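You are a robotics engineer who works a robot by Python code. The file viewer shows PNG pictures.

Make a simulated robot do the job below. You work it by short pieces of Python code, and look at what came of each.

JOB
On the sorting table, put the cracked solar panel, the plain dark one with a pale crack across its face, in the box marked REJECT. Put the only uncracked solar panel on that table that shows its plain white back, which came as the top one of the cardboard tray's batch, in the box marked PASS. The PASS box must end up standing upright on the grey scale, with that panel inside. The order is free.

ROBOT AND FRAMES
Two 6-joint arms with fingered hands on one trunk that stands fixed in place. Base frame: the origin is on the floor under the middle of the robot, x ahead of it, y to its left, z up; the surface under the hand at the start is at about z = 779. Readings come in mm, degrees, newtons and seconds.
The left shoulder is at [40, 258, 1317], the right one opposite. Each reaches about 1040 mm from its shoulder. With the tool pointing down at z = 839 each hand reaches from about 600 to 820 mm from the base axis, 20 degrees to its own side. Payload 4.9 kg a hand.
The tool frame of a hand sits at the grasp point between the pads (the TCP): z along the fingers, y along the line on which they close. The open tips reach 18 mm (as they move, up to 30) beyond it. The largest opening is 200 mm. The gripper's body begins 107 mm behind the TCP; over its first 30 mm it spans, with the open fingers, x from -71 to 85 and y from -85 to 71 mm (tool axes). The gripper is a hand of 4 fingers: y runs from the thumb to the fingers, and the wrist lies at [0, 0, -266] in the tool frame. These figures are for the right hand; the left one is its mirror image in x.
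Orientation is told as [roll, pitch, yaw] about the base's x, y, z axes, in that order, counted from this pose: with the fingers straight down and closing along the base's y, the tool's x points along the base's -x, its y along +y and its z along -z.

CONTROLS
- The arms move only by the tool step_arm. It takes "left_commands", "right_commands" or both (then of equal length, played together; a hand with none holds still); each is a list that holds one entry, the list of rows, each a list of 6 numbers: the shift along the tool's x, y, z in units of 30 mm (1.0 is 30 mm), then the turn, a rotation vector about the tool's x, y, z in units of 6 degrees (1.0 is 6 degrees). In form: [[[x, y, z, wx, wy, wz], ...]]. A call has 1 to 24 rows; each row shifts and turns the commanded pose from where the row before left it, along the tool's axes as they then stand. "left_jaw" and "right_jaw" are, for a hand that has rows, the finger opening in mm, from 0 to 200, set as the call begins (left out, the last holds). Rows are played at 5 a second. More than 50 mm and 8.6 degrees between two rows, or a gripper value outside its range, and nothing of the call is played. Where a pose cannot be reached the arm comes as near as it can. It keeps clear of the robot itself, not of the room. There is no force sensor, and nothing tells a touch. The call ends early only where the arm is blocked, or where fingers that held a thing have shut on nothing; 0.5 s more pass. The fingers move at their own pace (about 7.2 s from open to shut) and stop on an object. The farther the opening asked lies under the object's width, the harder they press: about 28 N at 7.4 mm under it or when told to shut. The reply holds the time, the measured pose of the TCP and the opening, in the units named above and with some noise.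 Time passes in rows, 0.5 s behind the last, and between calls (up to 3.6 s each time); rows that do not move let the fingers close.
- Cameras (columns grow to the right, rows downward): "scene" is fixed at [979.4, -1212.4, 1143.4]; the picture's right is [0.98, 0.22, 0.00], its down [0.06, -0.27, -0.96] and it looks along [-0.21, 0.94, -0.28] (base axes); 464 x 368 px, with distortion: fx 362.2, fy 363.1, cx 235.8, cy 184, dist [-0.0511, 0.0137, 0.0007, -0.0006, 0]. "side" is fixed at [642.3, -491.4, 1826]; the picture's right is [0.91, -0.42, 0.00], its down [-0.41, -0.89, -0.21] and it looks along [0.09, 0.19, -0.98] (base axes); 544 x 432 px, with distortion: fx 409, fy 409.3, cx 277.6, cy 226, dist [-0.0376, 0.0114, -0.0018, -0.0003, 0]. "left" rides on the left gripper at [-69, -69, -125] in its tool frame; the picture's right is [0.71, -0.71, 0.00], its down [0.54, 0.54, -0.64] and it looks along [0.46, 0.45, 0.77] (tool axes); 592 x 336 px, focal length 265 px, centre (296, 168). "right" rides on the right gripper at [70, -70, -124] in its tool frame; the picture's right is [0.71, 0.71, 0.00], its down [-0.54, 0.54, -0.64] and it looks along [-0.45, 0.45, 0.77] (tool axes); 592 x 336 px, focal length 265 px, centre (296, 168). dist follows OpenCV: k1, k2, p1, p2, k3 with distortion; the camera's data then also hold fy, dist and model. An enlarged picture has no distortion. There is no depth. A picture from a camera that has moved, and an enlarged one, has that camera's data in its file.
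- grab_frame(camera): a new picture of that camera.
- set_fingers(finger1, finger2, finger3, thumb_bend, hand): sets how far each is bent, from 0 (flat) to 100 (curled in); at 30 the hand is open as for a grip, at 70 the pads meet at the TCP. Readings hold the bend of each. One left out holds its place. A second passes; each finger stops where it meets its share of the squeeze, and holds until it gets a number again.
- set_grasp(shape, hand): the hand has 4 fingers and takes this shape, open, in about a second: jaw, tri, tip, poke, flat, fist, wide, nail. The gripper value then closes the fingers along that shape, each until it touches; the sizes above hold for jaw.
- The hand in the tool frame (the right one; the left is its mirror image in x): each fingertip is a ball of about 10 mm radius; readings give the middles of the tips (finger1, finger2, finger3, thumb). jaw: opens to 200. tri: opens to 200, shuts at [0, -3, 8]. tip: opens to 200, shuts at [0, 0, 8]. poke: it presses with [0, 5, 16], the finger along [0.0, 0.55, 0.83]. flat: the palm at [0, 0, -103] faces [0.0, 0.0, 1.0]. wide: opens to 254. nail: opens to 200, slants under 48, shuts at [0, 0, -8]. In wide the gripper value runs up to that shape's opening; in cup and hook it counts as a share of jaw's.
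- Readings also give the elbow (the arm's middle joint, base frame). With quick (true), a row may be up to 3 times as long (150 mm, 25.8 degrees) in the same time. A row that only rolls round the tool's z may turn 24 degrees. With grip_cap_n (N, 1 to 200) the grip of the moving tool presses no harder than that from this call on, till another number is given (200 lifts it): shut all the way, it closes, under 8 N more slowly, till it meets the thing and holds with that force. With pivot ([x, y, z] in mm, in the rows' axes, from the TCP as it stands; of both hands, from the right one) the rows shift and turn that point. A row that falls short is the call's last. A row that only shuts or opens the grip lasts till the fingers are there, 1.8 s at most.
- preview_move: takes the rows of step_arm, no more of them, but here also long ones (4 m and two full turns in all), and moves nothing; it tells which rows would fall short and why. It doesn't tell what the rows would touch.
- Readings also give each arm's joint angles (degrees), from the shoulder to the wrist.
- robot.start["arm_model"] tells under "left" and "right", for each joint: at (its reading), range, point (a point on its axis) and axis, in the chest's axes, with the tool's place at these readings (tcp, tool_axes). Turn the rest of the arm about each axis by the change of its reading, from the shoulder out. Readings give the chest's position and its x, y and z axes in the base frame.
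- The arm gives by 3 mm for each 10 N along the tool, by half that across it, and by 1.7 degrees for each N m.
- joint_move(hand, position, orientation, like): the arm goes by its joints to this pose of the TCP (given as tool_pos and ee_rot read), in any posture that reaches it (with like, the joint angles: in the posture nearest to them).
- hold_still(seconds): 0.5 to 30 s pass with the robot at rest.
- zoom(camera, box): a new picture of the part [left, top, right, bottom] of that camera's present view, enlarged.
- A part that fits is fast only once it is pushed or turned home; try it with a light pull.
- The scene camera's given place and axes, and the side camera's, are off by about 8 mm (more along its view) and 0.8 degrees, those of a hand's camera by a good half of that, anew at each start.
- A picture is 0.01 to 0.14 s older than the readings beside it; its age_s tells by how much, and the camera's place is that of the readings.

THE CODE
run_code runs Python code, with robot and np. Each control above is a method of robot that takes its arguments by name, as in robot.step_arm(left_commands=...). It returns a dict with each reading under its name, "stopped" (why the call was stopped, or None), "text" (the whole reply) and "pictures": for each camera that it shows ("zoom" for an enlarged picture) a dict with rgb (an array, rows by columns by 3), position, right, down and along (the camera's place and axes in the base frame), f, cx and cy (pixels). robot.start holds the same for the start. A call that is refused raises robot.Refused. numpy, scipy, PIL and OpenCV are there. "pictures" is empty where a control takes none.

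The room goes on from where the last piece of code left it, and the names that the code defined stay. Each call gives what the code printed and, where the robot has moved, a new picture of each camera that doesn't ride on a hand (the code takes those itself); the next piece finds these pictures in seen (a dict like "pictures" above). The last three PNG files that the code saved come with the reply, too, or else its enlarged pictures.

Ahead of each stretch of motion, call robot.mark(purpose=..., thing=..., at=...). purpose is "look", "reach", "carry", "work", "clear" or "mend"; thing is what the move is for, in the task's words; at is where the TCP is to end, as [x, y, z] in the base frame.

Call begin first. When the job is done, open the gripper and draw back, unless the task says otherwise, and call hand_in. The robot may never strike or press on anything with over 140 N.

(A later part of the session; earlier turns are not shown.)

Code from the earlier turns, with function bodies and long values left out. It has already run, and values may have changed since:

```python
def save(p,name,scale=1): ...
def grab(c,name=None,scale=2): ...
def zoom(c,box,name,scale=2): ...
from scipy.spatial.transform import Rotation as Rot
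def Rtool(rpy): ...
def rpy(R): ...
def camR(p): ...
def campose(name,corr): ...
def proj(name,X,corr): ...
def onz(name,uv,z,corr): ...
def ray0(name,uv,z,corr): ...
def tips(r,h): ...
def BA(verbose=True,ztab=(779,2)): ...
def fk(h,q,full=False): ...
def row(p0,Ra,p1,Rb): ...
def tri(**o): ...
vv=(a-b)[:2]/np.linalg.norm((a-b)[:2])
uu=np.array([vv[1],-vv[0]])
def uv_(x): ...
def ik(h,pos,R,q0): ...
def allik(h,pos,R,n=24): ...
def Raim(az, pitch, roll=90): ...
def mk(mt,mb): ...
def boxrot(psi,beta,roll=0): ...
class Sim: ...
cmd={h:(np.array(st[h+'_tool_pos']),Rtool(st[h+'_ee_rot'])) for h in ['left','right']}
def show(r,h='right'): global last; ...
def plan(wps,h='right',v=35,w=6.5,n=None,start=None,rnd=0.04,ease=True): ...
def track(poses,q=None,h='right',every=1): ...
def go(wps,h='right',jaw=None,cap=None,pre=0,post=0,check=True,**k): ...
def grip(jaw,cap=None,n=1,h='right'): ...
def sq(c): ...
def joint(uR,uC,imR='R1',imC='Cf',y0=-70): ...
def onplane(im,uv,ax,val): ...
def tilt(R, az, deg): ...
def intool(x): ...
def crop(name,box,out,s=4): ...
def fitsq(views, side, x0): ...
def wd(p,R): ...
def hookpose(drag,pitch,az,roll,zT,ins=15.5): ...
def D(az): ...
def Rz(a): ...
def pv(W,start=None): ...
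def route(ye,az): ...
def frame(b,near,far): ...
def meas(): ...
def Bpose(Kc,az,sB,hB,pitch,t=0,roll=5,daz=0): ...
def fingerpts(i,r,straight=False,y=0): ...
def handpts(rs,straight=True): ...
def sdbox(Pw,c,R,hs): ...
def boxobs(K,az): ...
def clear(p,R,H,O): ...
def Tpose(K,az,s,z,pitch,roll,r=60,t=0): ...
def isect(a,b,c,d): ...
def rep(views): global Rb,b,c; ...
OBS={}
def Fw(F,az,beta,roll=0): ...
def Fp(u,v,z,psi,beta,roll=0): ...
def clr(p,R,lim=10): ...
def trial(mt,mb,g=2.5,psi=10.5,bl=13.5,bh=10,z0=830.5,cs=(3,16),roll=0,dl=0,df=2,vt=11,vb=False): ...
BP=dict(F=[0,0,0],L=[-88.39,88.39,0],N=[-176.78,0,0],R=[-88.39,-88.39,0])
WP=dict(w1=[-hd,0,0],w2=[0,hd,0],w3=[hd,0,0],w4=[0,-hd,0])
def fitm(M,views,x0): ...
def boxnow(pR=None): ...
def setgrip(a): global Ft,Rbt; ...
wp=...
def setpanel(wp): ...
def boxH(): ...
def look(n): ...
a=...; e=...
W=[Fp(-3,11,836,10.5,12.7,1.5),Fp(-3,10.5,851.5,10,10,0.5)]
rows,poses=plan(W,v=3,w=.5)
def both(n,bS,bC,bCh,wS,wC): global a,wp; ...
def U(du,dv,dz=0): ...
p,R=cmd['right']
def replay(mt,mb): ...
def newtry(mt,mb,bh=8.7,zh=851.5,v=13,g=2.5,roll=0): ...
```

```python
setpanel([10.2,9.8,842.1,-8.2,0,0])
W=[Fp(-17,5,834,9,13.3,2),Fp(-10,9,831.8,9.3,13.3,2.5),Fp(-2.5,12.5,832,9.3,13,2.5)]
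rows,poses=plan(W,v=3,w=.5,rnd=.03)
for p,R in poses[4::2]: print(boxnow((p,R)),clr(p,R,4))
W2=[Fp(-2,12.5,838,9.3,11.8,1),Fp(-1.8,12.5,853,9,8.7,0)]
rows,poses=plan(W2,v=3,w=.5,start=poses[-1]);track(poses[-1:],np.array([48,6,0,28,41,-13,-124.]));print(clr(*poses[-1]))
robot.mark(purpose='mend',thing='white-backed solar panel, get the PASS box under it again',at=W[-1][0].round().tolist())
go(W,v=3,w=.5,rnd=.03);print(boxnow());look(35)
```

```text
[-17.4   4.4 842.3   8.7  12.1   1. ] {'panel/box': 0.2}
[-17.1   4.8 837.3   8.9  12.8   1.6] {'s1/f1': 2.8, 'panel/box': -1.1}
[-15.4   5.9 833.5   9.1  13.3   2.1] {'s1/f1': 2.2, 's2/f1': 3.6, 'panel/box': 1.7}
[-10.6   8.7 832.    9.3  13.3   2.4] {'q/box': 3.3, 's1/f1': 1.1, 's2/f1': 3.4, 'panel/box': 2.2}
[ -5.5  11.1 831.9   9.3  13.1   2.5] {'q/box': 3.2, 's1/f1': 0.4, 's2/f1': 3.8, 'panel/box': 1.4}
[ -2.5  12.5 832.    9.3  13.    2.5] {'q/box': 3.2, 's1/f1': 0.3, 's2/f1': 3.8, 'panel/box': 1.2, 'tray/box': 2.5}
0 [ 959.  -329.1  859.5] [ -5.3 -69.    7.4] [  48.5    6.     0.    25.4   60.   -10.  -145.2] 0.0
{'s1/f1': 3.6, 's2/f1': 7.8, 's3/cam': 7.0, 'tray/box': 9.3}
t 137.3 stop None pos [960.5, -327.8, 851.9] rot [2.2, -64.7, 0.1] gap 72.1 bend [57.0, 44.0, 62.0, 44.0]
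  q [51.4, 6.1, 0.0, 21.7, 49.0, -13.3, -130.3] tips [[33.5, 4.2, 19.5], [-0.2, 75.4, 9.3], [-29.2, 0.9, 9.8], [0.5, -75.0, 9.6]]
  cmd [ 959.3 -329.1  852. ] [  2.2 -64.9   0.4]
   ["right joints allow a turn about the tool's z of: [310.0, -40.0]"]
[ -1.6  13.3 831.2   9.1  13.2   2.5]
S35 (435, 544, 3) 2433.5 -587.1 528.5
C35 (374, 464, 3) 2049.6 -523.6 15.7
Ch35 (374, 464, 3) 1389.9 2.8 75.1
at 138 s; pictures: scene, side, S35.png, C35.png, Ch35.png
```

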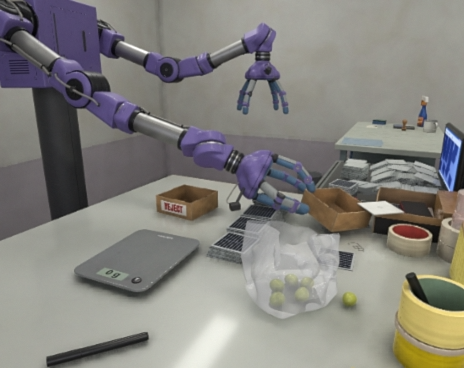

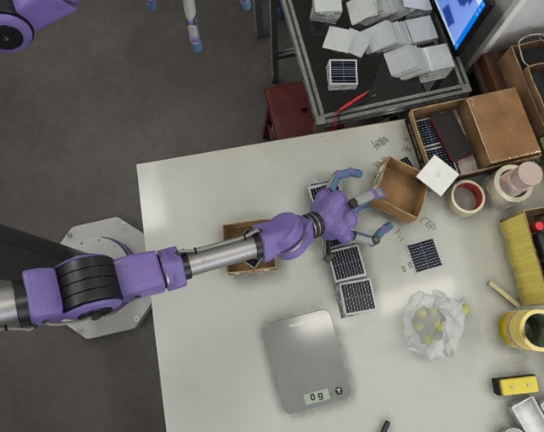

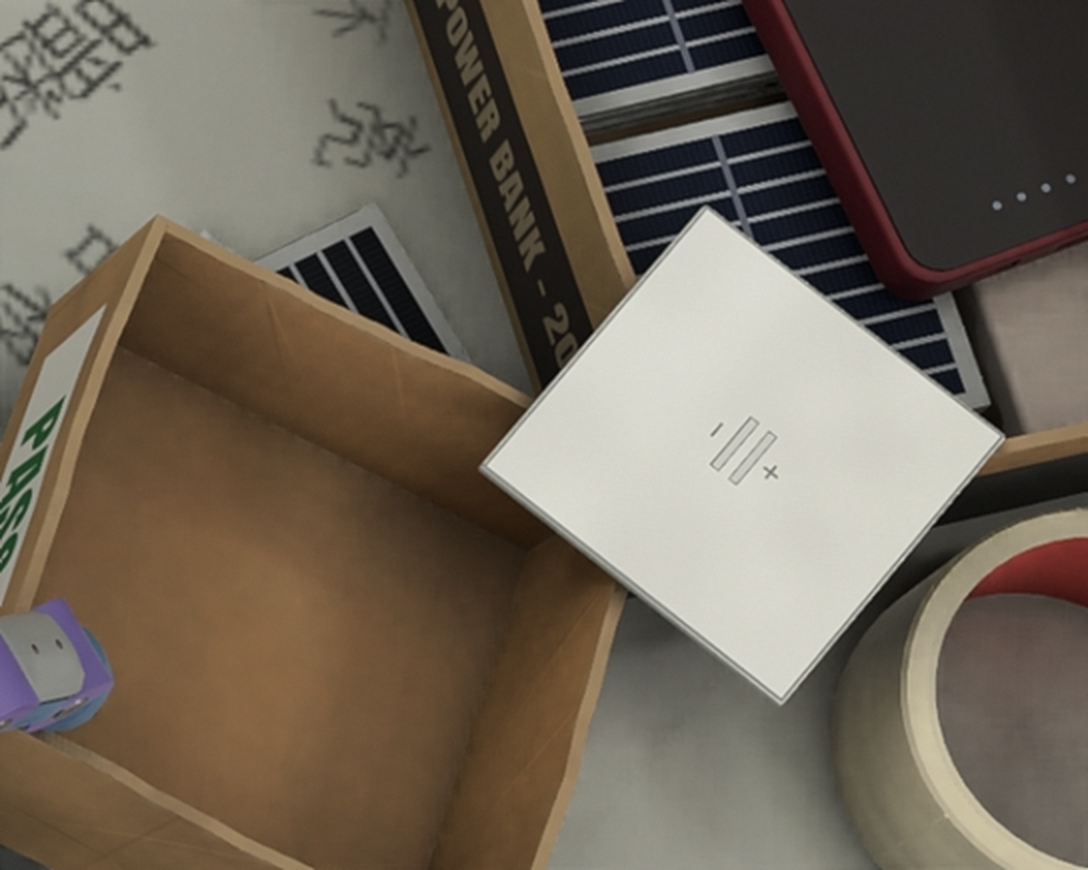

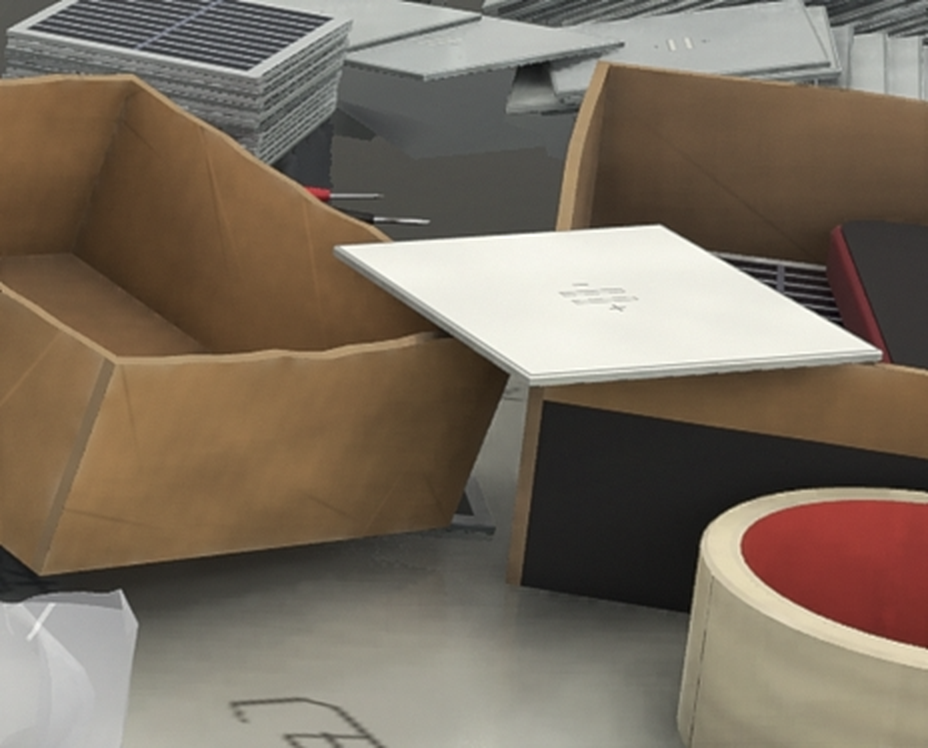

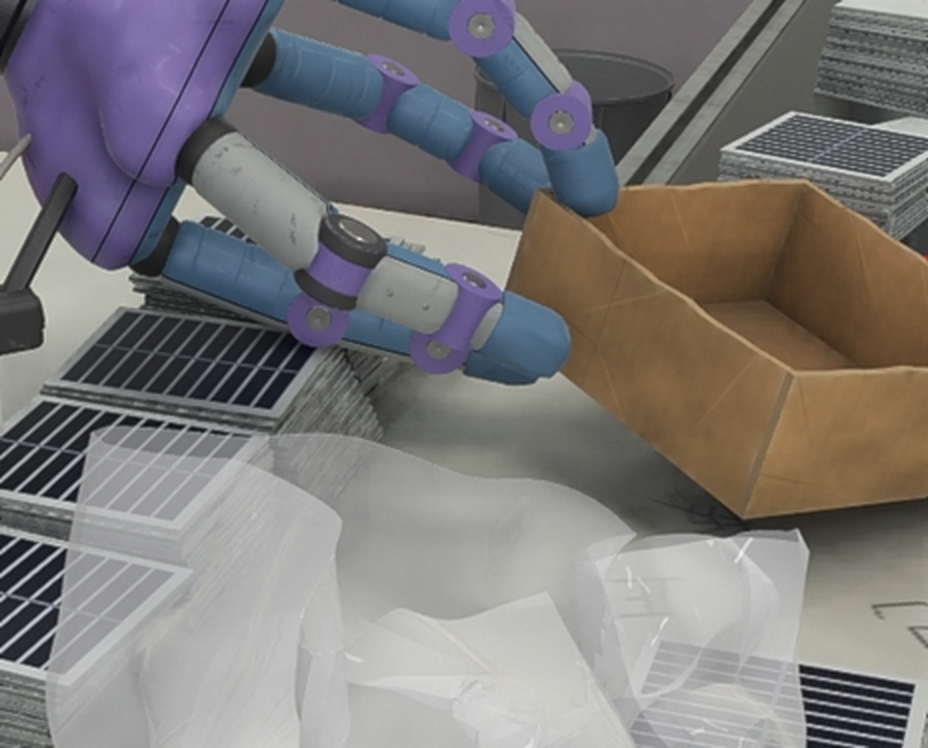

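```python
import inspect
print(boxnow())
print(W2)
```

```text
[ -1.6  13.3 831.2   9.1  13.2   2.5]
[(array([ 959.4, -329.7,  854.2]), array([[-0.4, -0. ,  0.9],
       [-0. ,  1. ,  0. ],
       [-0.9, -0. , -0.4]])), (array([ 959. , -329.1,  859.5]), array([[-0.4, -0. ,  0.9],
       [-0. ,  1. ,  0. ],
       [-0.9, -0. , -0.4]]))]
at 138 s; pictures: none, as the robot has not moved
```

```python
print(BP);print(WP);print(wp)
both(35,{'L':(157,214),'Lb':(47,312)},{'L':(133,75),'R':(113,358),'Fb':(451,526),'Rb':(42,575)},{'N':(539,189)},[(480,466),(705,205),(1006,437),(782,703)],[(333,246),(661,225),(883,352),(529,377)])
look(35)
```

```text
{'F': [0, 0, 0], 'L': [-88.39, 88.39, 0], 'N': [-176.78, 0, 0], 'R': [-88.39, -88.39, 0], 'Fb': [0, 0, -50], 'Lb': [-88.39, 88.39, -50], 'Nb': [-176.78, 0, -50], 'Rb': [-88.39, -88.39, -50]}
{'w1': [np.float64(-56.07356774809321), 0, 0], 'w2': [0, np.float64(56.07356774809321), 0], 'w3': [np.float64(56.07356774809321), 0, 0], 'w4': [0, np.float64(-56.07356774809321), 0]}
[ 10.3   9.8 850.1  -8.2   8.   -0.9]
box [ -2.5  13.6 832.4   8.8  12.9   2.2] 4.2 kin [ -1.6  13.3 831.2   9.1  13.2   2.5]
panel [ 10.7  11.2 842.3 -10.   -0.    0.1] 2.6
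com rel corner (fwd,left,up) [10.1 -3.9 12.7] margins [-4.4 -9.9]
S35 (435, 544, 3) 2433.5 -587.1 528.5
C35 (374, 464, 3) 2049.6 -523.6 15.7
Ch35 (374, 464, 3) 1389.9 2.8 75.1
at 138 s; pictures: S35.png, C35.png, Ch35.png
```

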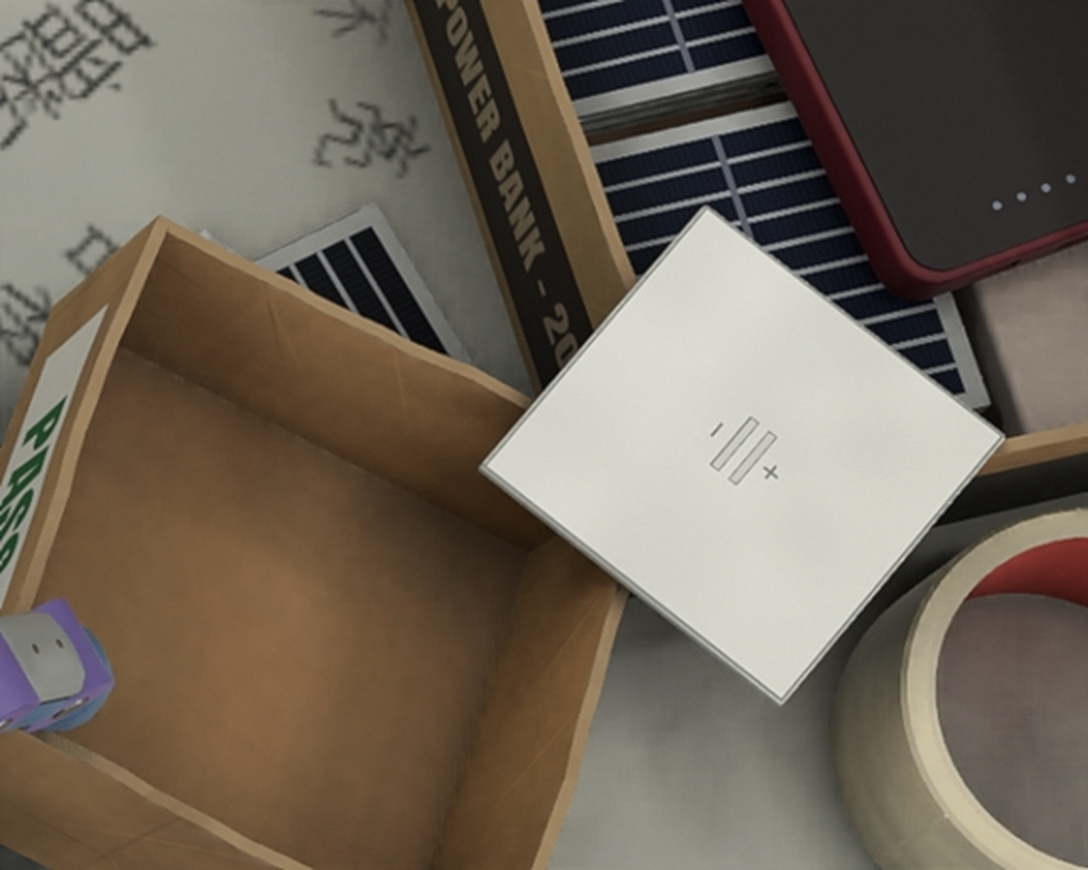

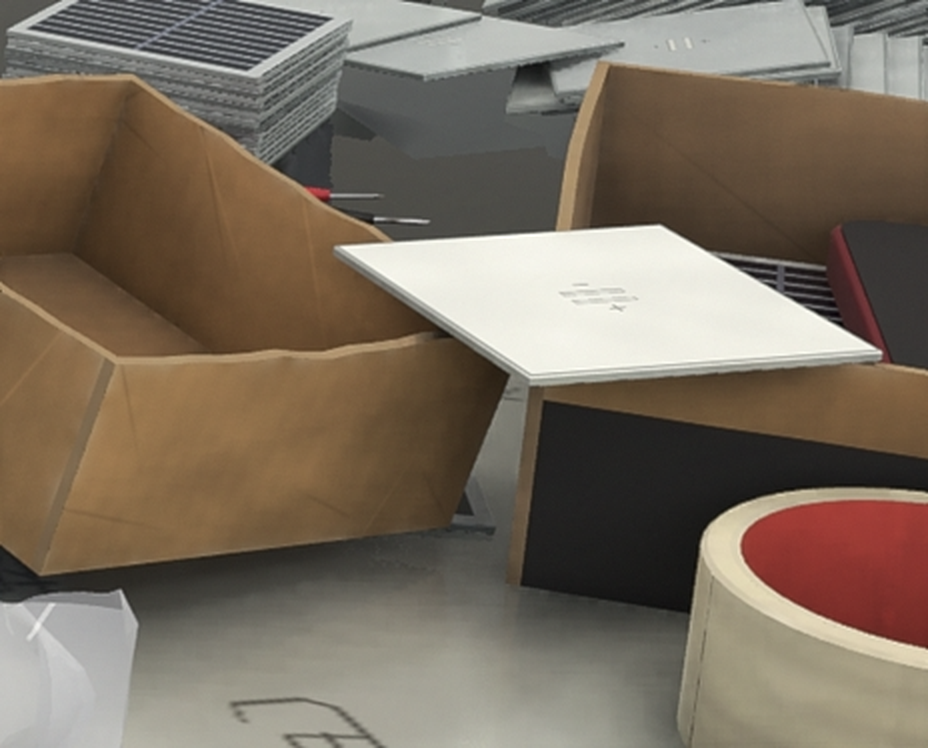

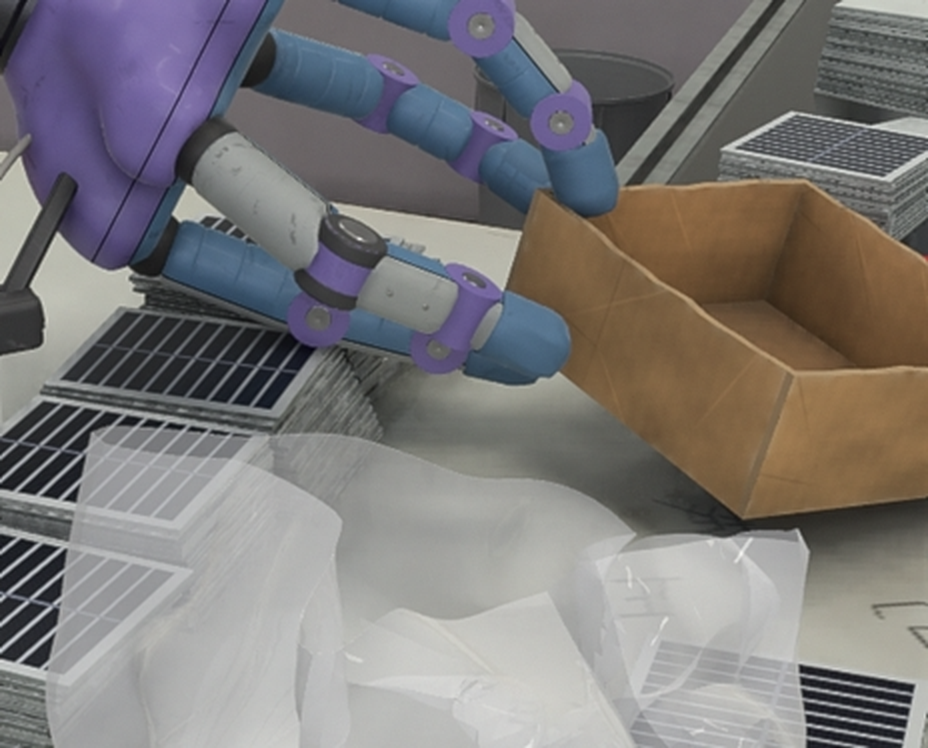

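```python
robot.mark(purpose="work",thing="white-backed solar panel (lift it on the PASS box's corner)",at=[float(x) for x in W2[-1][0]])
go(W2,v=3,w=.5)
print(boxnow())
look(36)
```

```text
t 140.4 stop None pos [959.8, -327.4, 859.3] rot [-4.5, -68.7, 6.7] gap 72.1 bend [56.0, 44.0, 62.0, 44.0]
  q [49.1, 5.9, 0.0, 24.5, 60.0, -9.9, -145.2] tips [[34.2, 4.5, 18.9], [-0.2, 75.4, 9.3], [-29.2, 0.9, 9.8], [0.5, -75.0, 9.6]]
  cmd [ 959.  -329.1  859.5] [ -5.3 -69.    7.4]
   ["right joints allow a turn about the tool's z of: [320.0, -30.0]"]
[ -1.4  14.5 851.8   9.1   9.    0.2]
S36 (435, 544, 3) 2433.5 -587.1 528.5
C36 (374, 464, 3) 2049.6 -523.6 15.7
Ch36 (374, 464, 3) 1389.9 2.8 75.1
at 141 s; pictures: scene, side, S36.png, C36.png, Ch36.png
```

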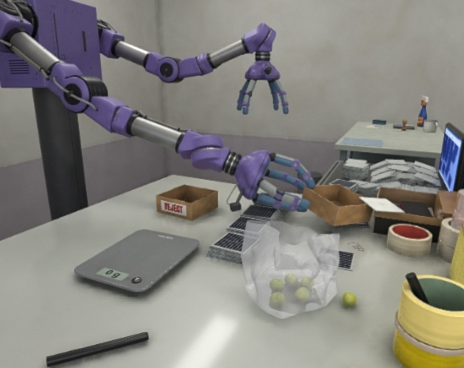

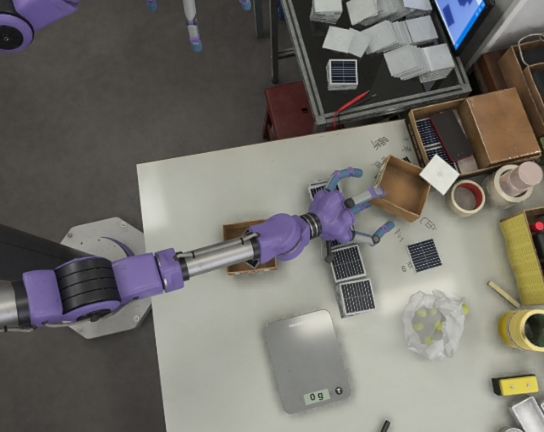

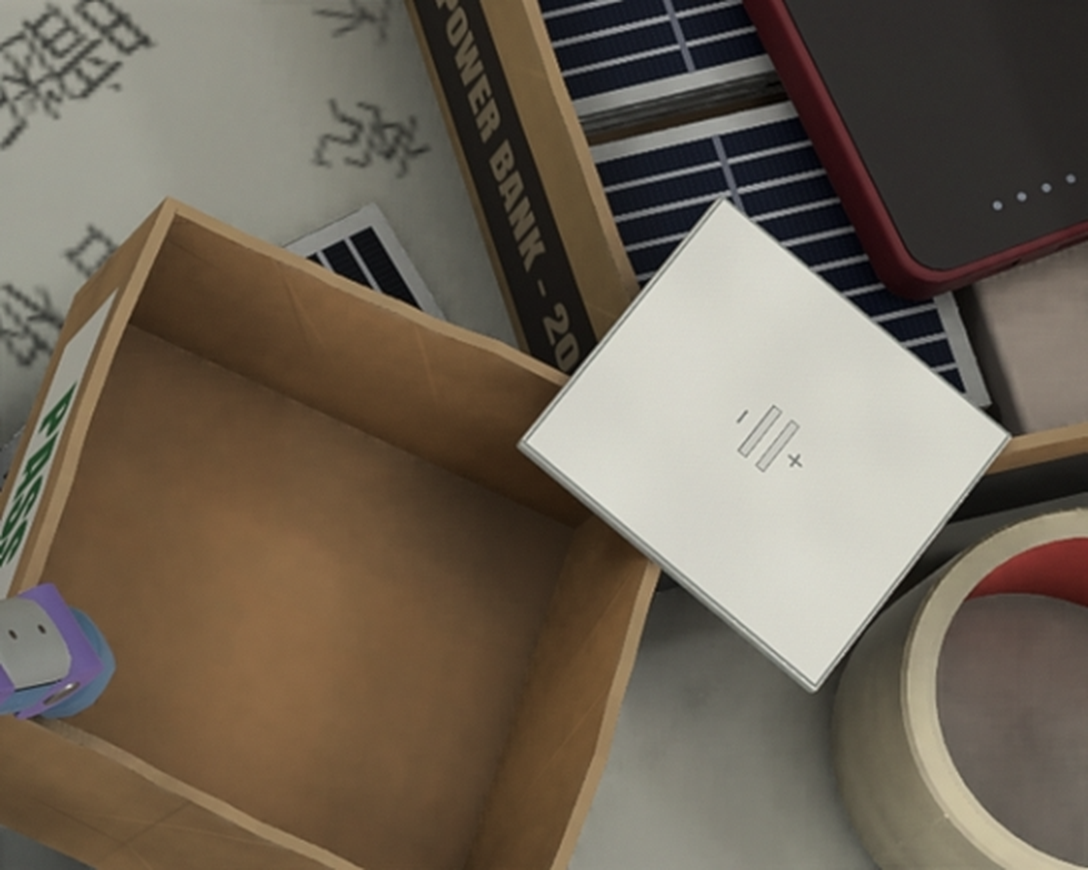

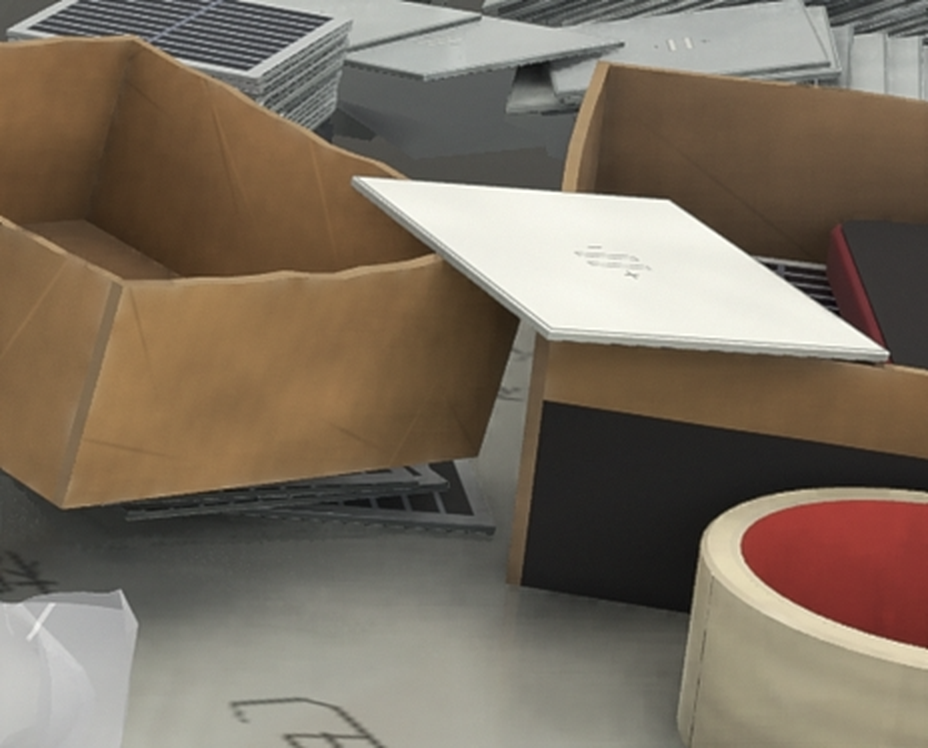

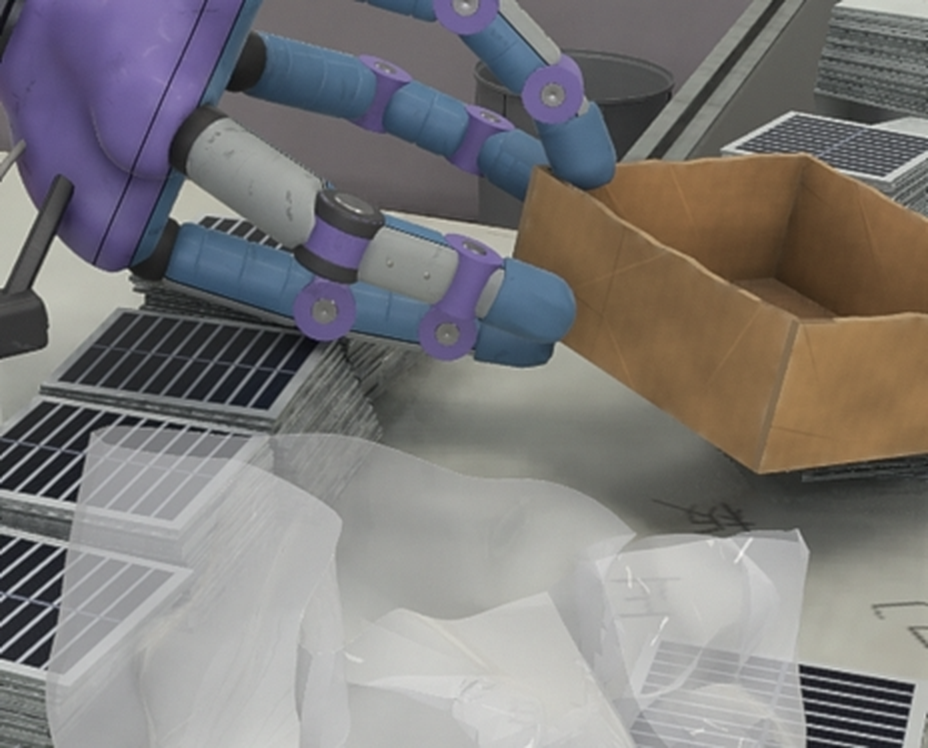

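```python
both(36,{'L':(166,196)},{'L':(133,37),'R':(119,281),'Fb':(477,456),'Rb':(63,508)},{'N':(534,166)},[(518,444),(724,197),(1012,435),(815,691)],[(352,177),(668,200),(889,352),(549,331)])
```

```text
box [ -1.7  13.3 851.2   8.3   9.1   0. ] 2.3 kin [ -1.4  14.5 851.8   9.1   9.    0.2]
panel [ 12.5  10.2 850.9  -9.5   8.4  -2.1] 2.8
com rel corner (fwd,left,up) [13.5 -5.1  1.8] margins [ -5.9 -13.1]
at 141 s; pictures: none, as the robot has not moved
```

```python
W3=[Fp(-3,11,856,9,8.0,0),Fp(-10,10.5,855.5,9,7.8,0),Fp(-18,10.5,855,9,7.8,0)]
for p,R in W3: print(p,wd(p,R),clr(p,R,8))
print(pv(W3))
```

```text
[ 957.5 -330.3  860.3] 765.396078899221 {'s1/f1': 4.6, 's2/f1': 7.7, 's3/cam': 6.0}
[ 950.5 -329.4  859.2] 759.9047159257474 {'s1/f1': 2.2, 's2/f1': 5.5, 's3/cam': 4.7}
[ 942.7 -327.8  858.7] 753.1761425880007 {'s1/f1': -0.3, 's2/f1': 4.0, 's3/cam': 6.5}
every row is in reach
at 141 s; pictures: scene, side
```

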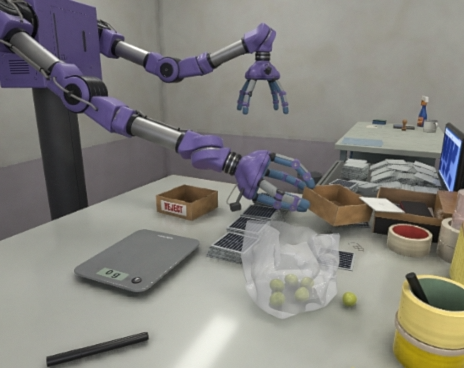

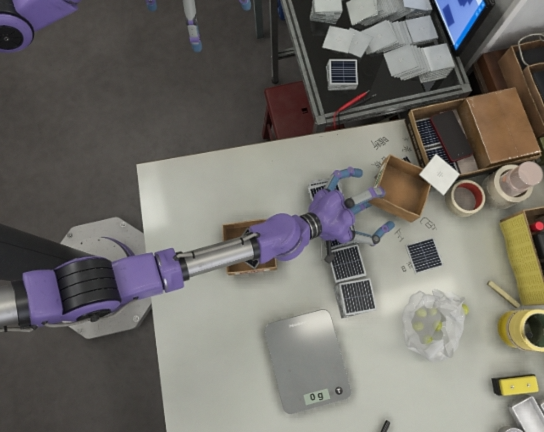

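```python
W3=[Fp(-3,11,856,9.2,8.2,0),Fp(-10,10.5,855.7,9.7,8.3,0),Fp(-18,10.5,855.5,10.2,8.4,0)]
for p,R in W3: print(p,wd(p,R),clr(p,R,8))
robot.mark(purpose="work",thing="white-backed solar panel (draw it off the tray's corner)",at=[float(x) for x in W3[-1][0]])
go(W3,v=2.2,w=.4)
print(boxnow())
look(37)
```

```text
[ 957.5 -331.   861. ] 765.1459647829557 {'s1/f1': 5.8, 's3/cam': 7.2}
[ 950.5 -331.6  861. ] 759.3562717859352 {'s1/f1': 5.7, 's2/f1': 7.7, 's3/cam': 7.5}
[ 942.6 -331.6  861.1] 752.7312906098299 {'s1/f1': 4.7, 's2/f1': 6.8}
t 142.9 stop None pos [943.6, -329.7, 861.2] rot [-5.7, -69.4, 8.6] gap 72.4 bend [56.0, 44.0, 62.0, 44.0]
  q [42.4, 6.7, 0.0, 36.0, 48.6, -13.9, -130.9] tips [[34.2, 4.5, 18.9], [-0.2, 75.4, 9.3], [-29.2, 0.9, 9.8], [0.5, -75.0, 9.6]]
  cmd [ 942.6 -331.6  861.1] [ -5.4 -69.3   8.7]
   ["right joints allow a turn about the tool's z of: [300.0, -40.0]"]
[-17.2  11.4 856.1   9.8   8.2  -0.1]
S37 (435, 544, 3) 2433.5 -587.1 528.5
C37 (374, 464, 3) 2049.6 -523.6 15.7
Ch37 (374, 464, 3) 1389.9 2.8 75.1
at 143 s; pictures: scene, side, S37.png, C37.png, Ch37.png
```

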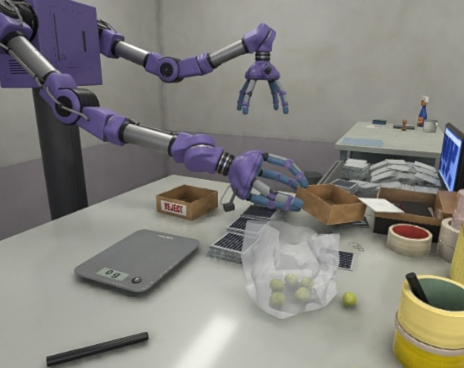

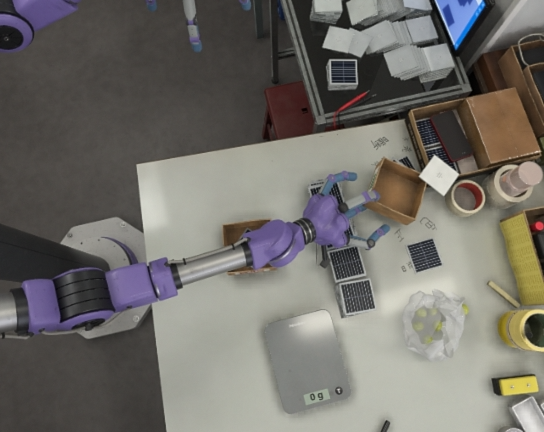

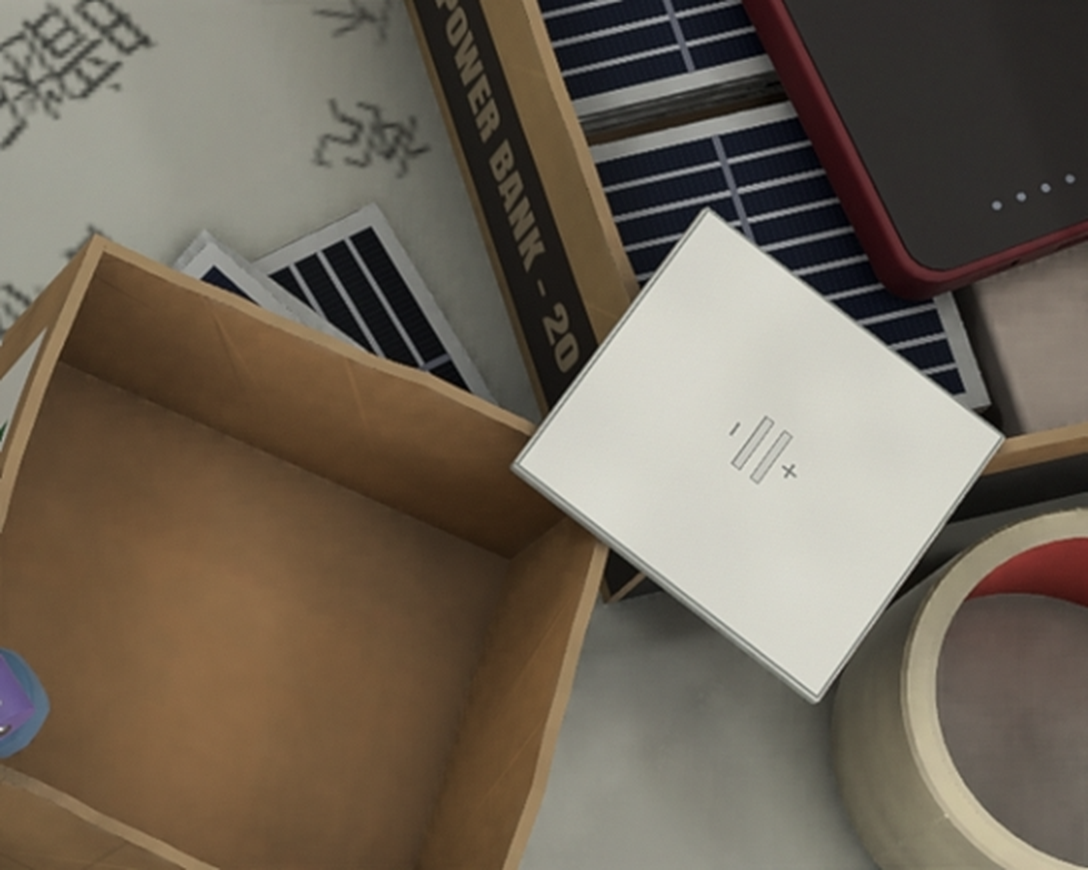

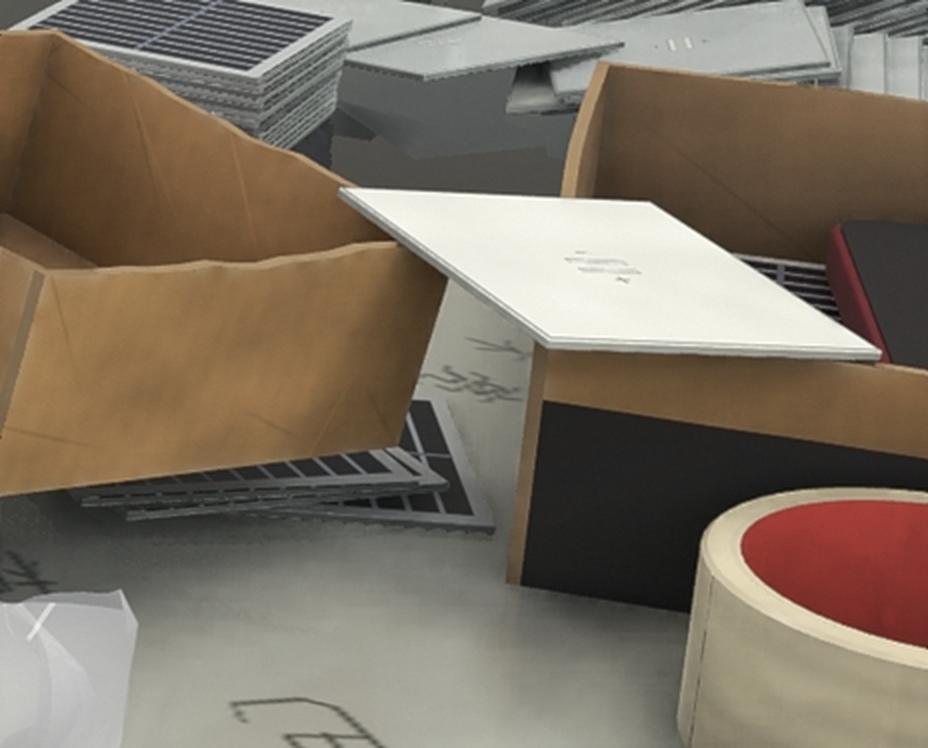

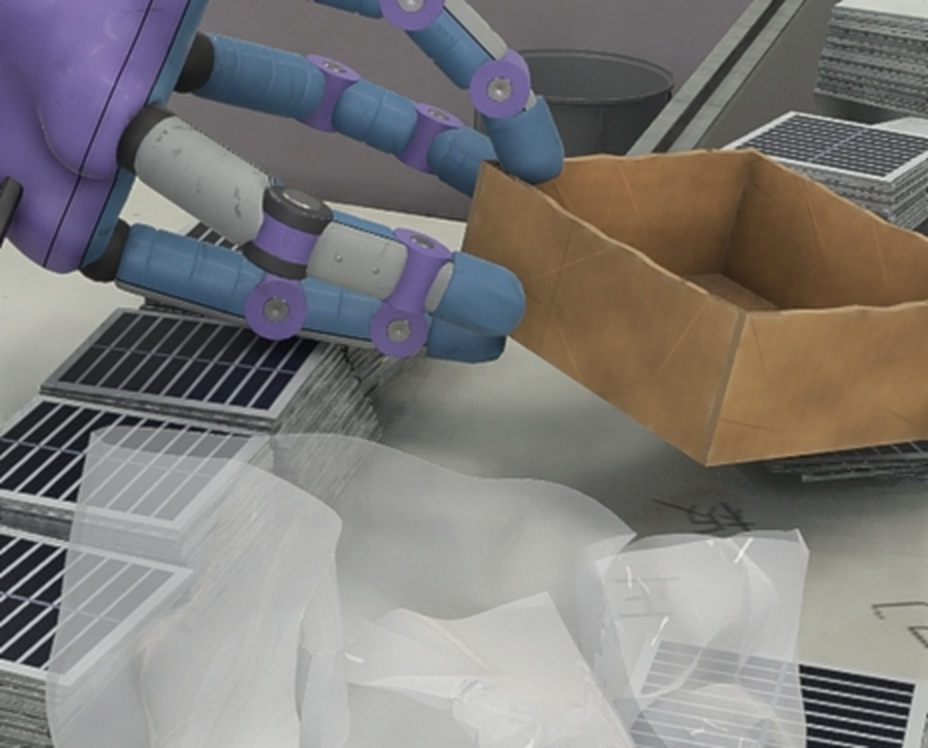

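```python
both(37,{'L':(95,236)},{'L':(52,30),'R':(40,268),'Fb':(400,446)},{'N':(483,161),'Rb':(707,466)},[(511,465),(708,207),(1005,437),(817,701)],[(339,188),(650,202),(882,351),(547,342)])
zoom('scene',[345,192,385,224],'C37b')
grab('right','R37')
```

```text
box [-18.1   9.3 852.8   9.1   9.   -0.4] 2.7 kin [-17.2  11.4 856.1   9.8   8.2  -0.1]
panel [ 10.7   8.5 849.9  -7.5   7.6  -1.6] 2.5
com rel corner (fwd,left,up) [28.4 -5.3  1.6] margins [-16.3 -23.8]
C37b (374, 464, 3) 4112.0 -1245.8 -86.6
at 143 s; pictures: C37b.png, R37.png
```

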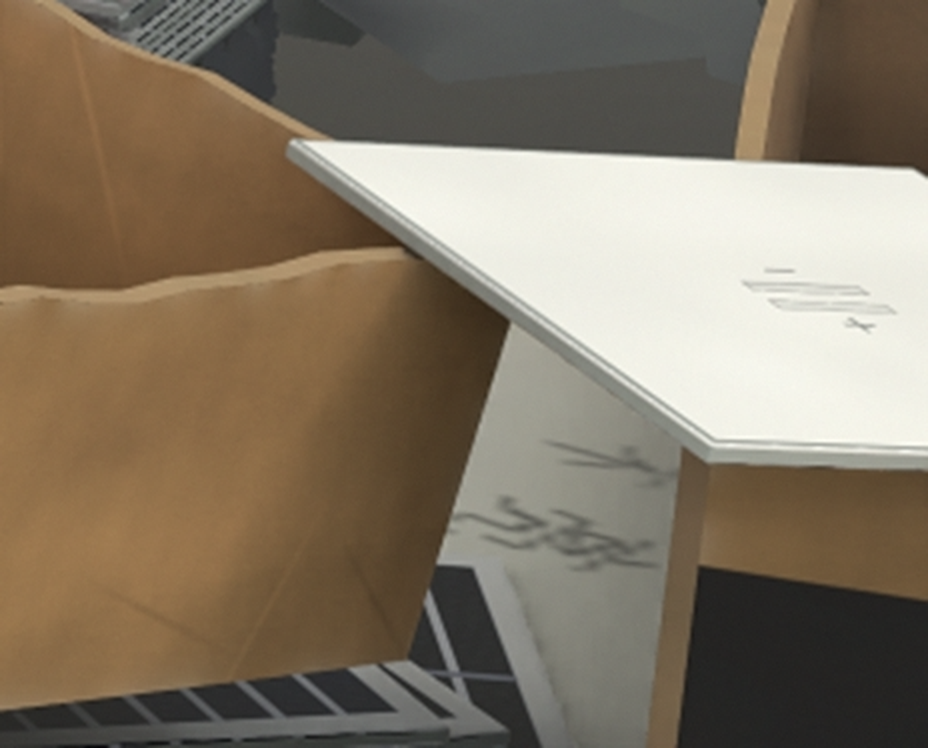

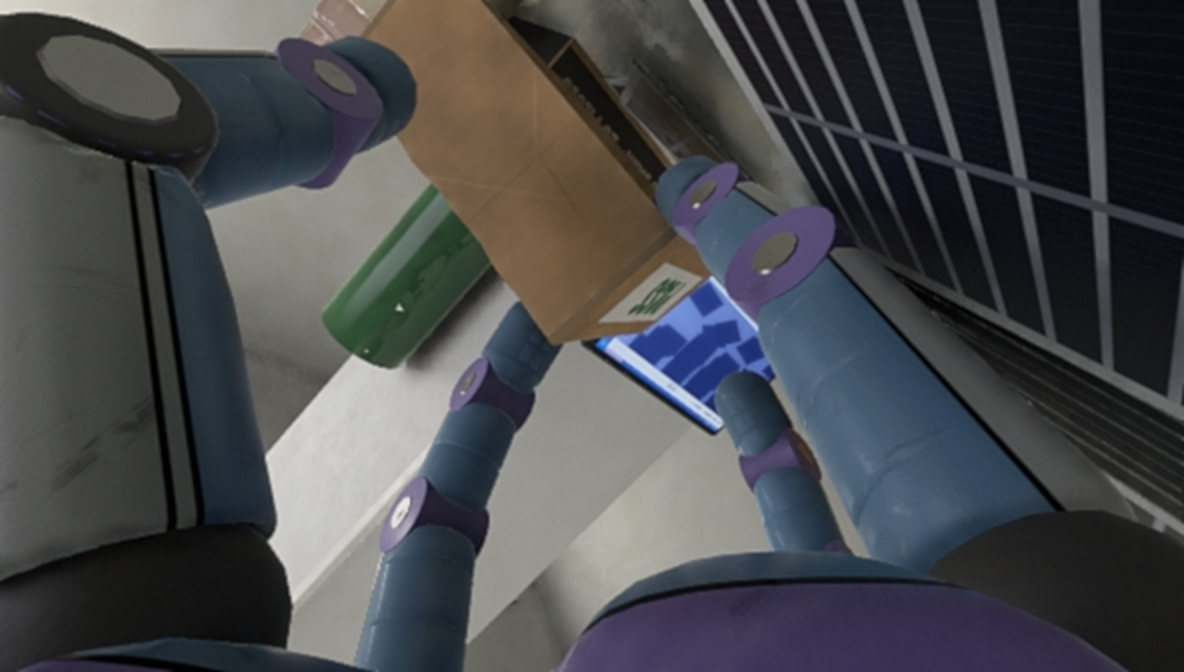

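```python
print(boxnow((np.array([959.3,-329.1,852.0]),Rtool([2.2,-64.9,0.4]))))
wflat=np.array([10.3,8.5,842.1,-7.5,0,0]);setpanel(wflat)
print(OBS.keys())
W4=[Fp(-18,10,842,10.2,11.2,1.3),Fp(-16,9.5,832,10.2,13.2,2.5),Fp(-9,9.5,830.5,9.6,13.4,2.5),Fp(-1.5,9.5,830.5,9.0,13.3,2.5)]
W5=[Fp(-1,9.5,838,9.0,11.8,1),Fp(-0.3,9.8,856.5,9,7.9,0)]
for p,R in W4+W5: print(p,round(wd(p,R),1),clr(p,R,8))
p,R=np.array([959.3,-329.1,852.0]),Rtool([2.2,-64.9,0.4]);print('prev',clr(p,R,8))
```

```text
[ -2.6  12.7 831.9   9.4  13.    2.5]
dict_keys(['q', 's1', 's2', 's3', 's4', 'rej', 'scale', 'tab', 'panel', 'tray'])
[ 943.  -331.6  856.4] 754.1 {'s1/f1': 2.3, 's2/f1': 3.9, 'panel/box': -0.1}
[ 945.5 -332.1  852.6] 757.7 {'q/box': 2.3, 's1/f1': 1.9, 's2/f1': 1.7, 'tab/box': 5.0, 'panel/box': 3.7}
[ 952.5 -331.6  851.7] 763.8 {'q/box': 1.9, 's1/f1': 1.8, 's2/f1': 2.5, 's3/cam': 7.6, 'tab/box': 3.6, 'panel/box': 3.4}
[ 959.8 -331.3  851.4] 770.0 {'q/box': 2.5, 's1/f1': 1.9, 's2/f1': 3.7, 's3/cam': 6.8, 'tab/box': 3.5, 'panel/box': 2.6, 'tray/box': 1.5}
[ 959.8 -331.9  854.2] 768.8 {'s1/f1': 4.0, 's2/f1': 5.3, 'panel/box': -1.1, 'tray/box': 1.0}
[ 959.9 -332.1  860.5] 767.6 {'s1/f1': 6.3, 's3/cam': 6.0, 'tray/box': 7.1}
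prev {'q/box': 3.1, 's1/f1': 0.5, 's2/f1': 3.9, 's3/cam': 6.7, 'tab/box': 4.9, 'panel/box': 1.0, 'tray/box': 2.6}
at 143 s; pictures: none, as the robot has not moved
```

```python
W4=[Fp(-18,10,842.5,10.2,11.2,1.3),Fp(-16,9.5,833,10.2,13.1,2.5),Fp(-9,9.5,831.3,9.6,13.3,2.5),Fp(-1.5,9.5,831.0,9.0,13.2,2.5)]
robot.mark(purpose="mend",thing="white-backed solar panel (set the box's corner under it again)",at=[float(x) for x in W5[-1][0]])
go(W4+W5,v=3,w=.6,rnd=0.015)
print(boxnow())
look(38)
```

```text
t 148.1 stop None pos [961.9, -330.6, 859.3] rot [-4.7, -69.0, 6.7] gap 72.1 bend [57.0, 44.0, 62.0, 44.0]
  q [49.7, 6.1, 0.0, 23.3, 65.2, -9.4, -150.6] tips [[32.3, 4.6, 18.9], [-0.2, 75.4, 9.3], [-29.2, 0.9, 9.8], [0.5, -75.0, 9.6]]
  cmd [ 959.9 -332.   859.5] [ -4.9 -69.1   7. ]
   ["right joints allow a turn about the tool's z of: [330.0, -20.0]"]
t 149.0 stop None pos [962.0, -332.4, 860.5] rot [-5.8, -69.8, 7.6] gap 72.1 bend [57.0, 44.0, 62.0, 44.0]
  q [49.1, 6.1, 0.0, 23.8, 70.6, -8.8, -156.5] tips [[32.3, 4.6, 18.9], [-0.2, 75.4, 9.3], [-29.2, 0.9, 9.8], [0.5, -75.0, 9.6]]
  cmd [ 959.9 -332.1  860.5] [ -5.7 -69.7   7.8]
   ["right joints allow a turn about the tool's z of: [340.0, -20.0]"]
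[  2.    9.1 856.7   8.7   7.8  -0. ]
S38 (435, 544, 3) 2433.5 -587.1 528.5
C38 (374, 464, 3) 2049.6 -523.6 15.7
Ch38 (374, 464, 3) 1389.9 2.8 75.1
at 149 s; pictures: scene, side, S38.png, C38.png, Ch38.png
```

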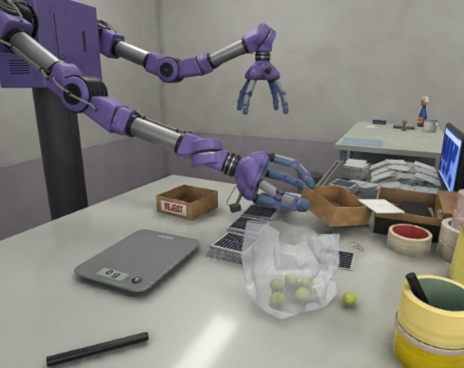

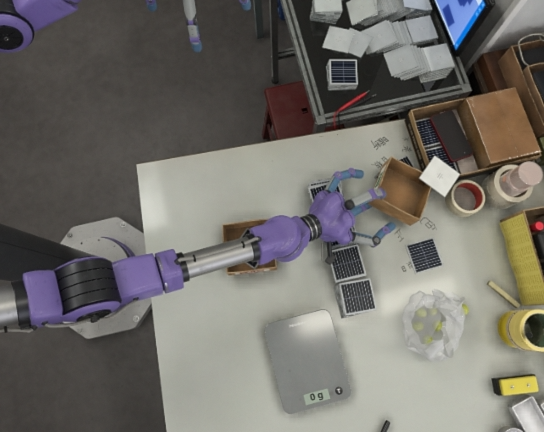

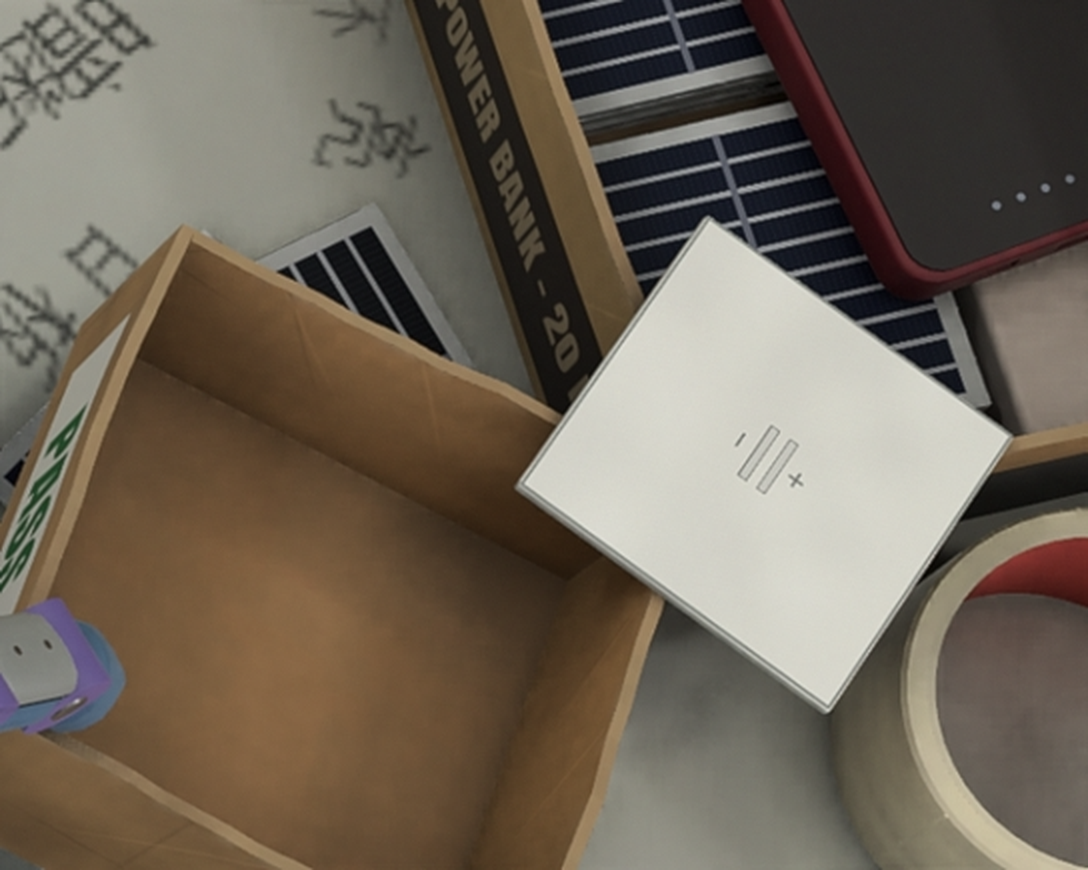

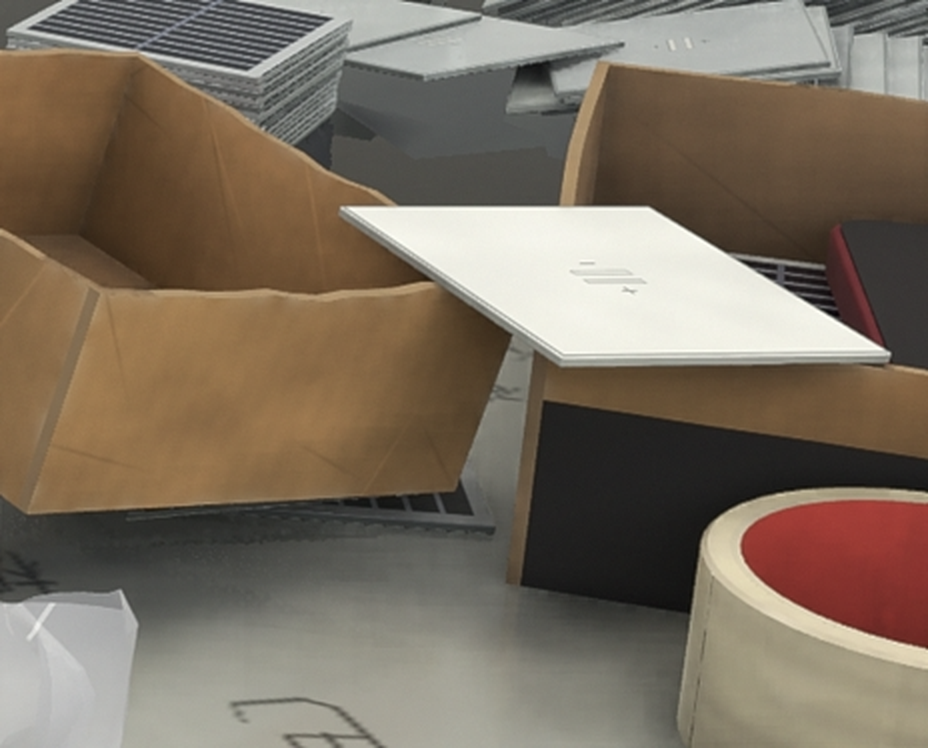

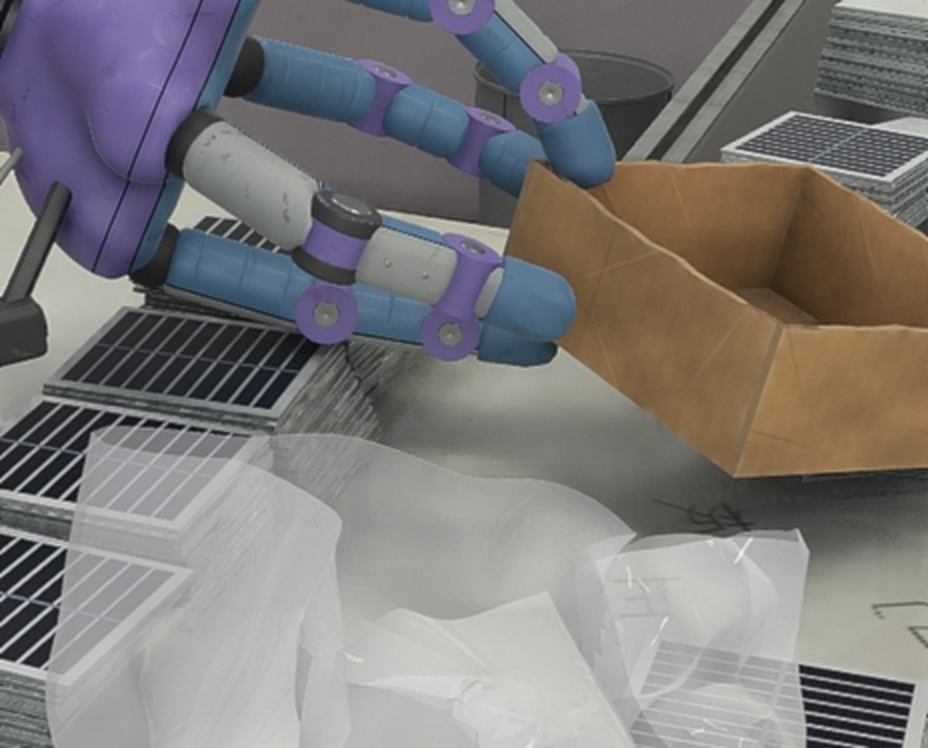

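```python
both(38,{'L':(184,224),'Lb':(79,326)},{'L':(138,54),'R':(95,288),'Fb':(458,491),'Rb':(27,514)},{'N':(533,159)},[(515,486),(709,216),(1014,437),(828,712)],[(339,207),(650,207),(891,352),(561,355)])
grab('right','R38')
zoom('scene',[275,175,325,215],'Cg38')
```

```text
box [ -2.6   3.7 845.9   6.2  11.8  -0.8] 3.6 kin [  2.    9.1 856.7   8.7   7.8  -0. ]
panel [ 12.    6.4 848.6  -5.9   5.8  -1. ] 3.0
com rel corner (fwd,left,up) [13.9  1.   5.7] margins [-10.5  -9.1]
Cg38 (374, 464, 3) 3342.2 -362.4 85.1
at 149 s; pictures: R38.png, Cg38.png
```

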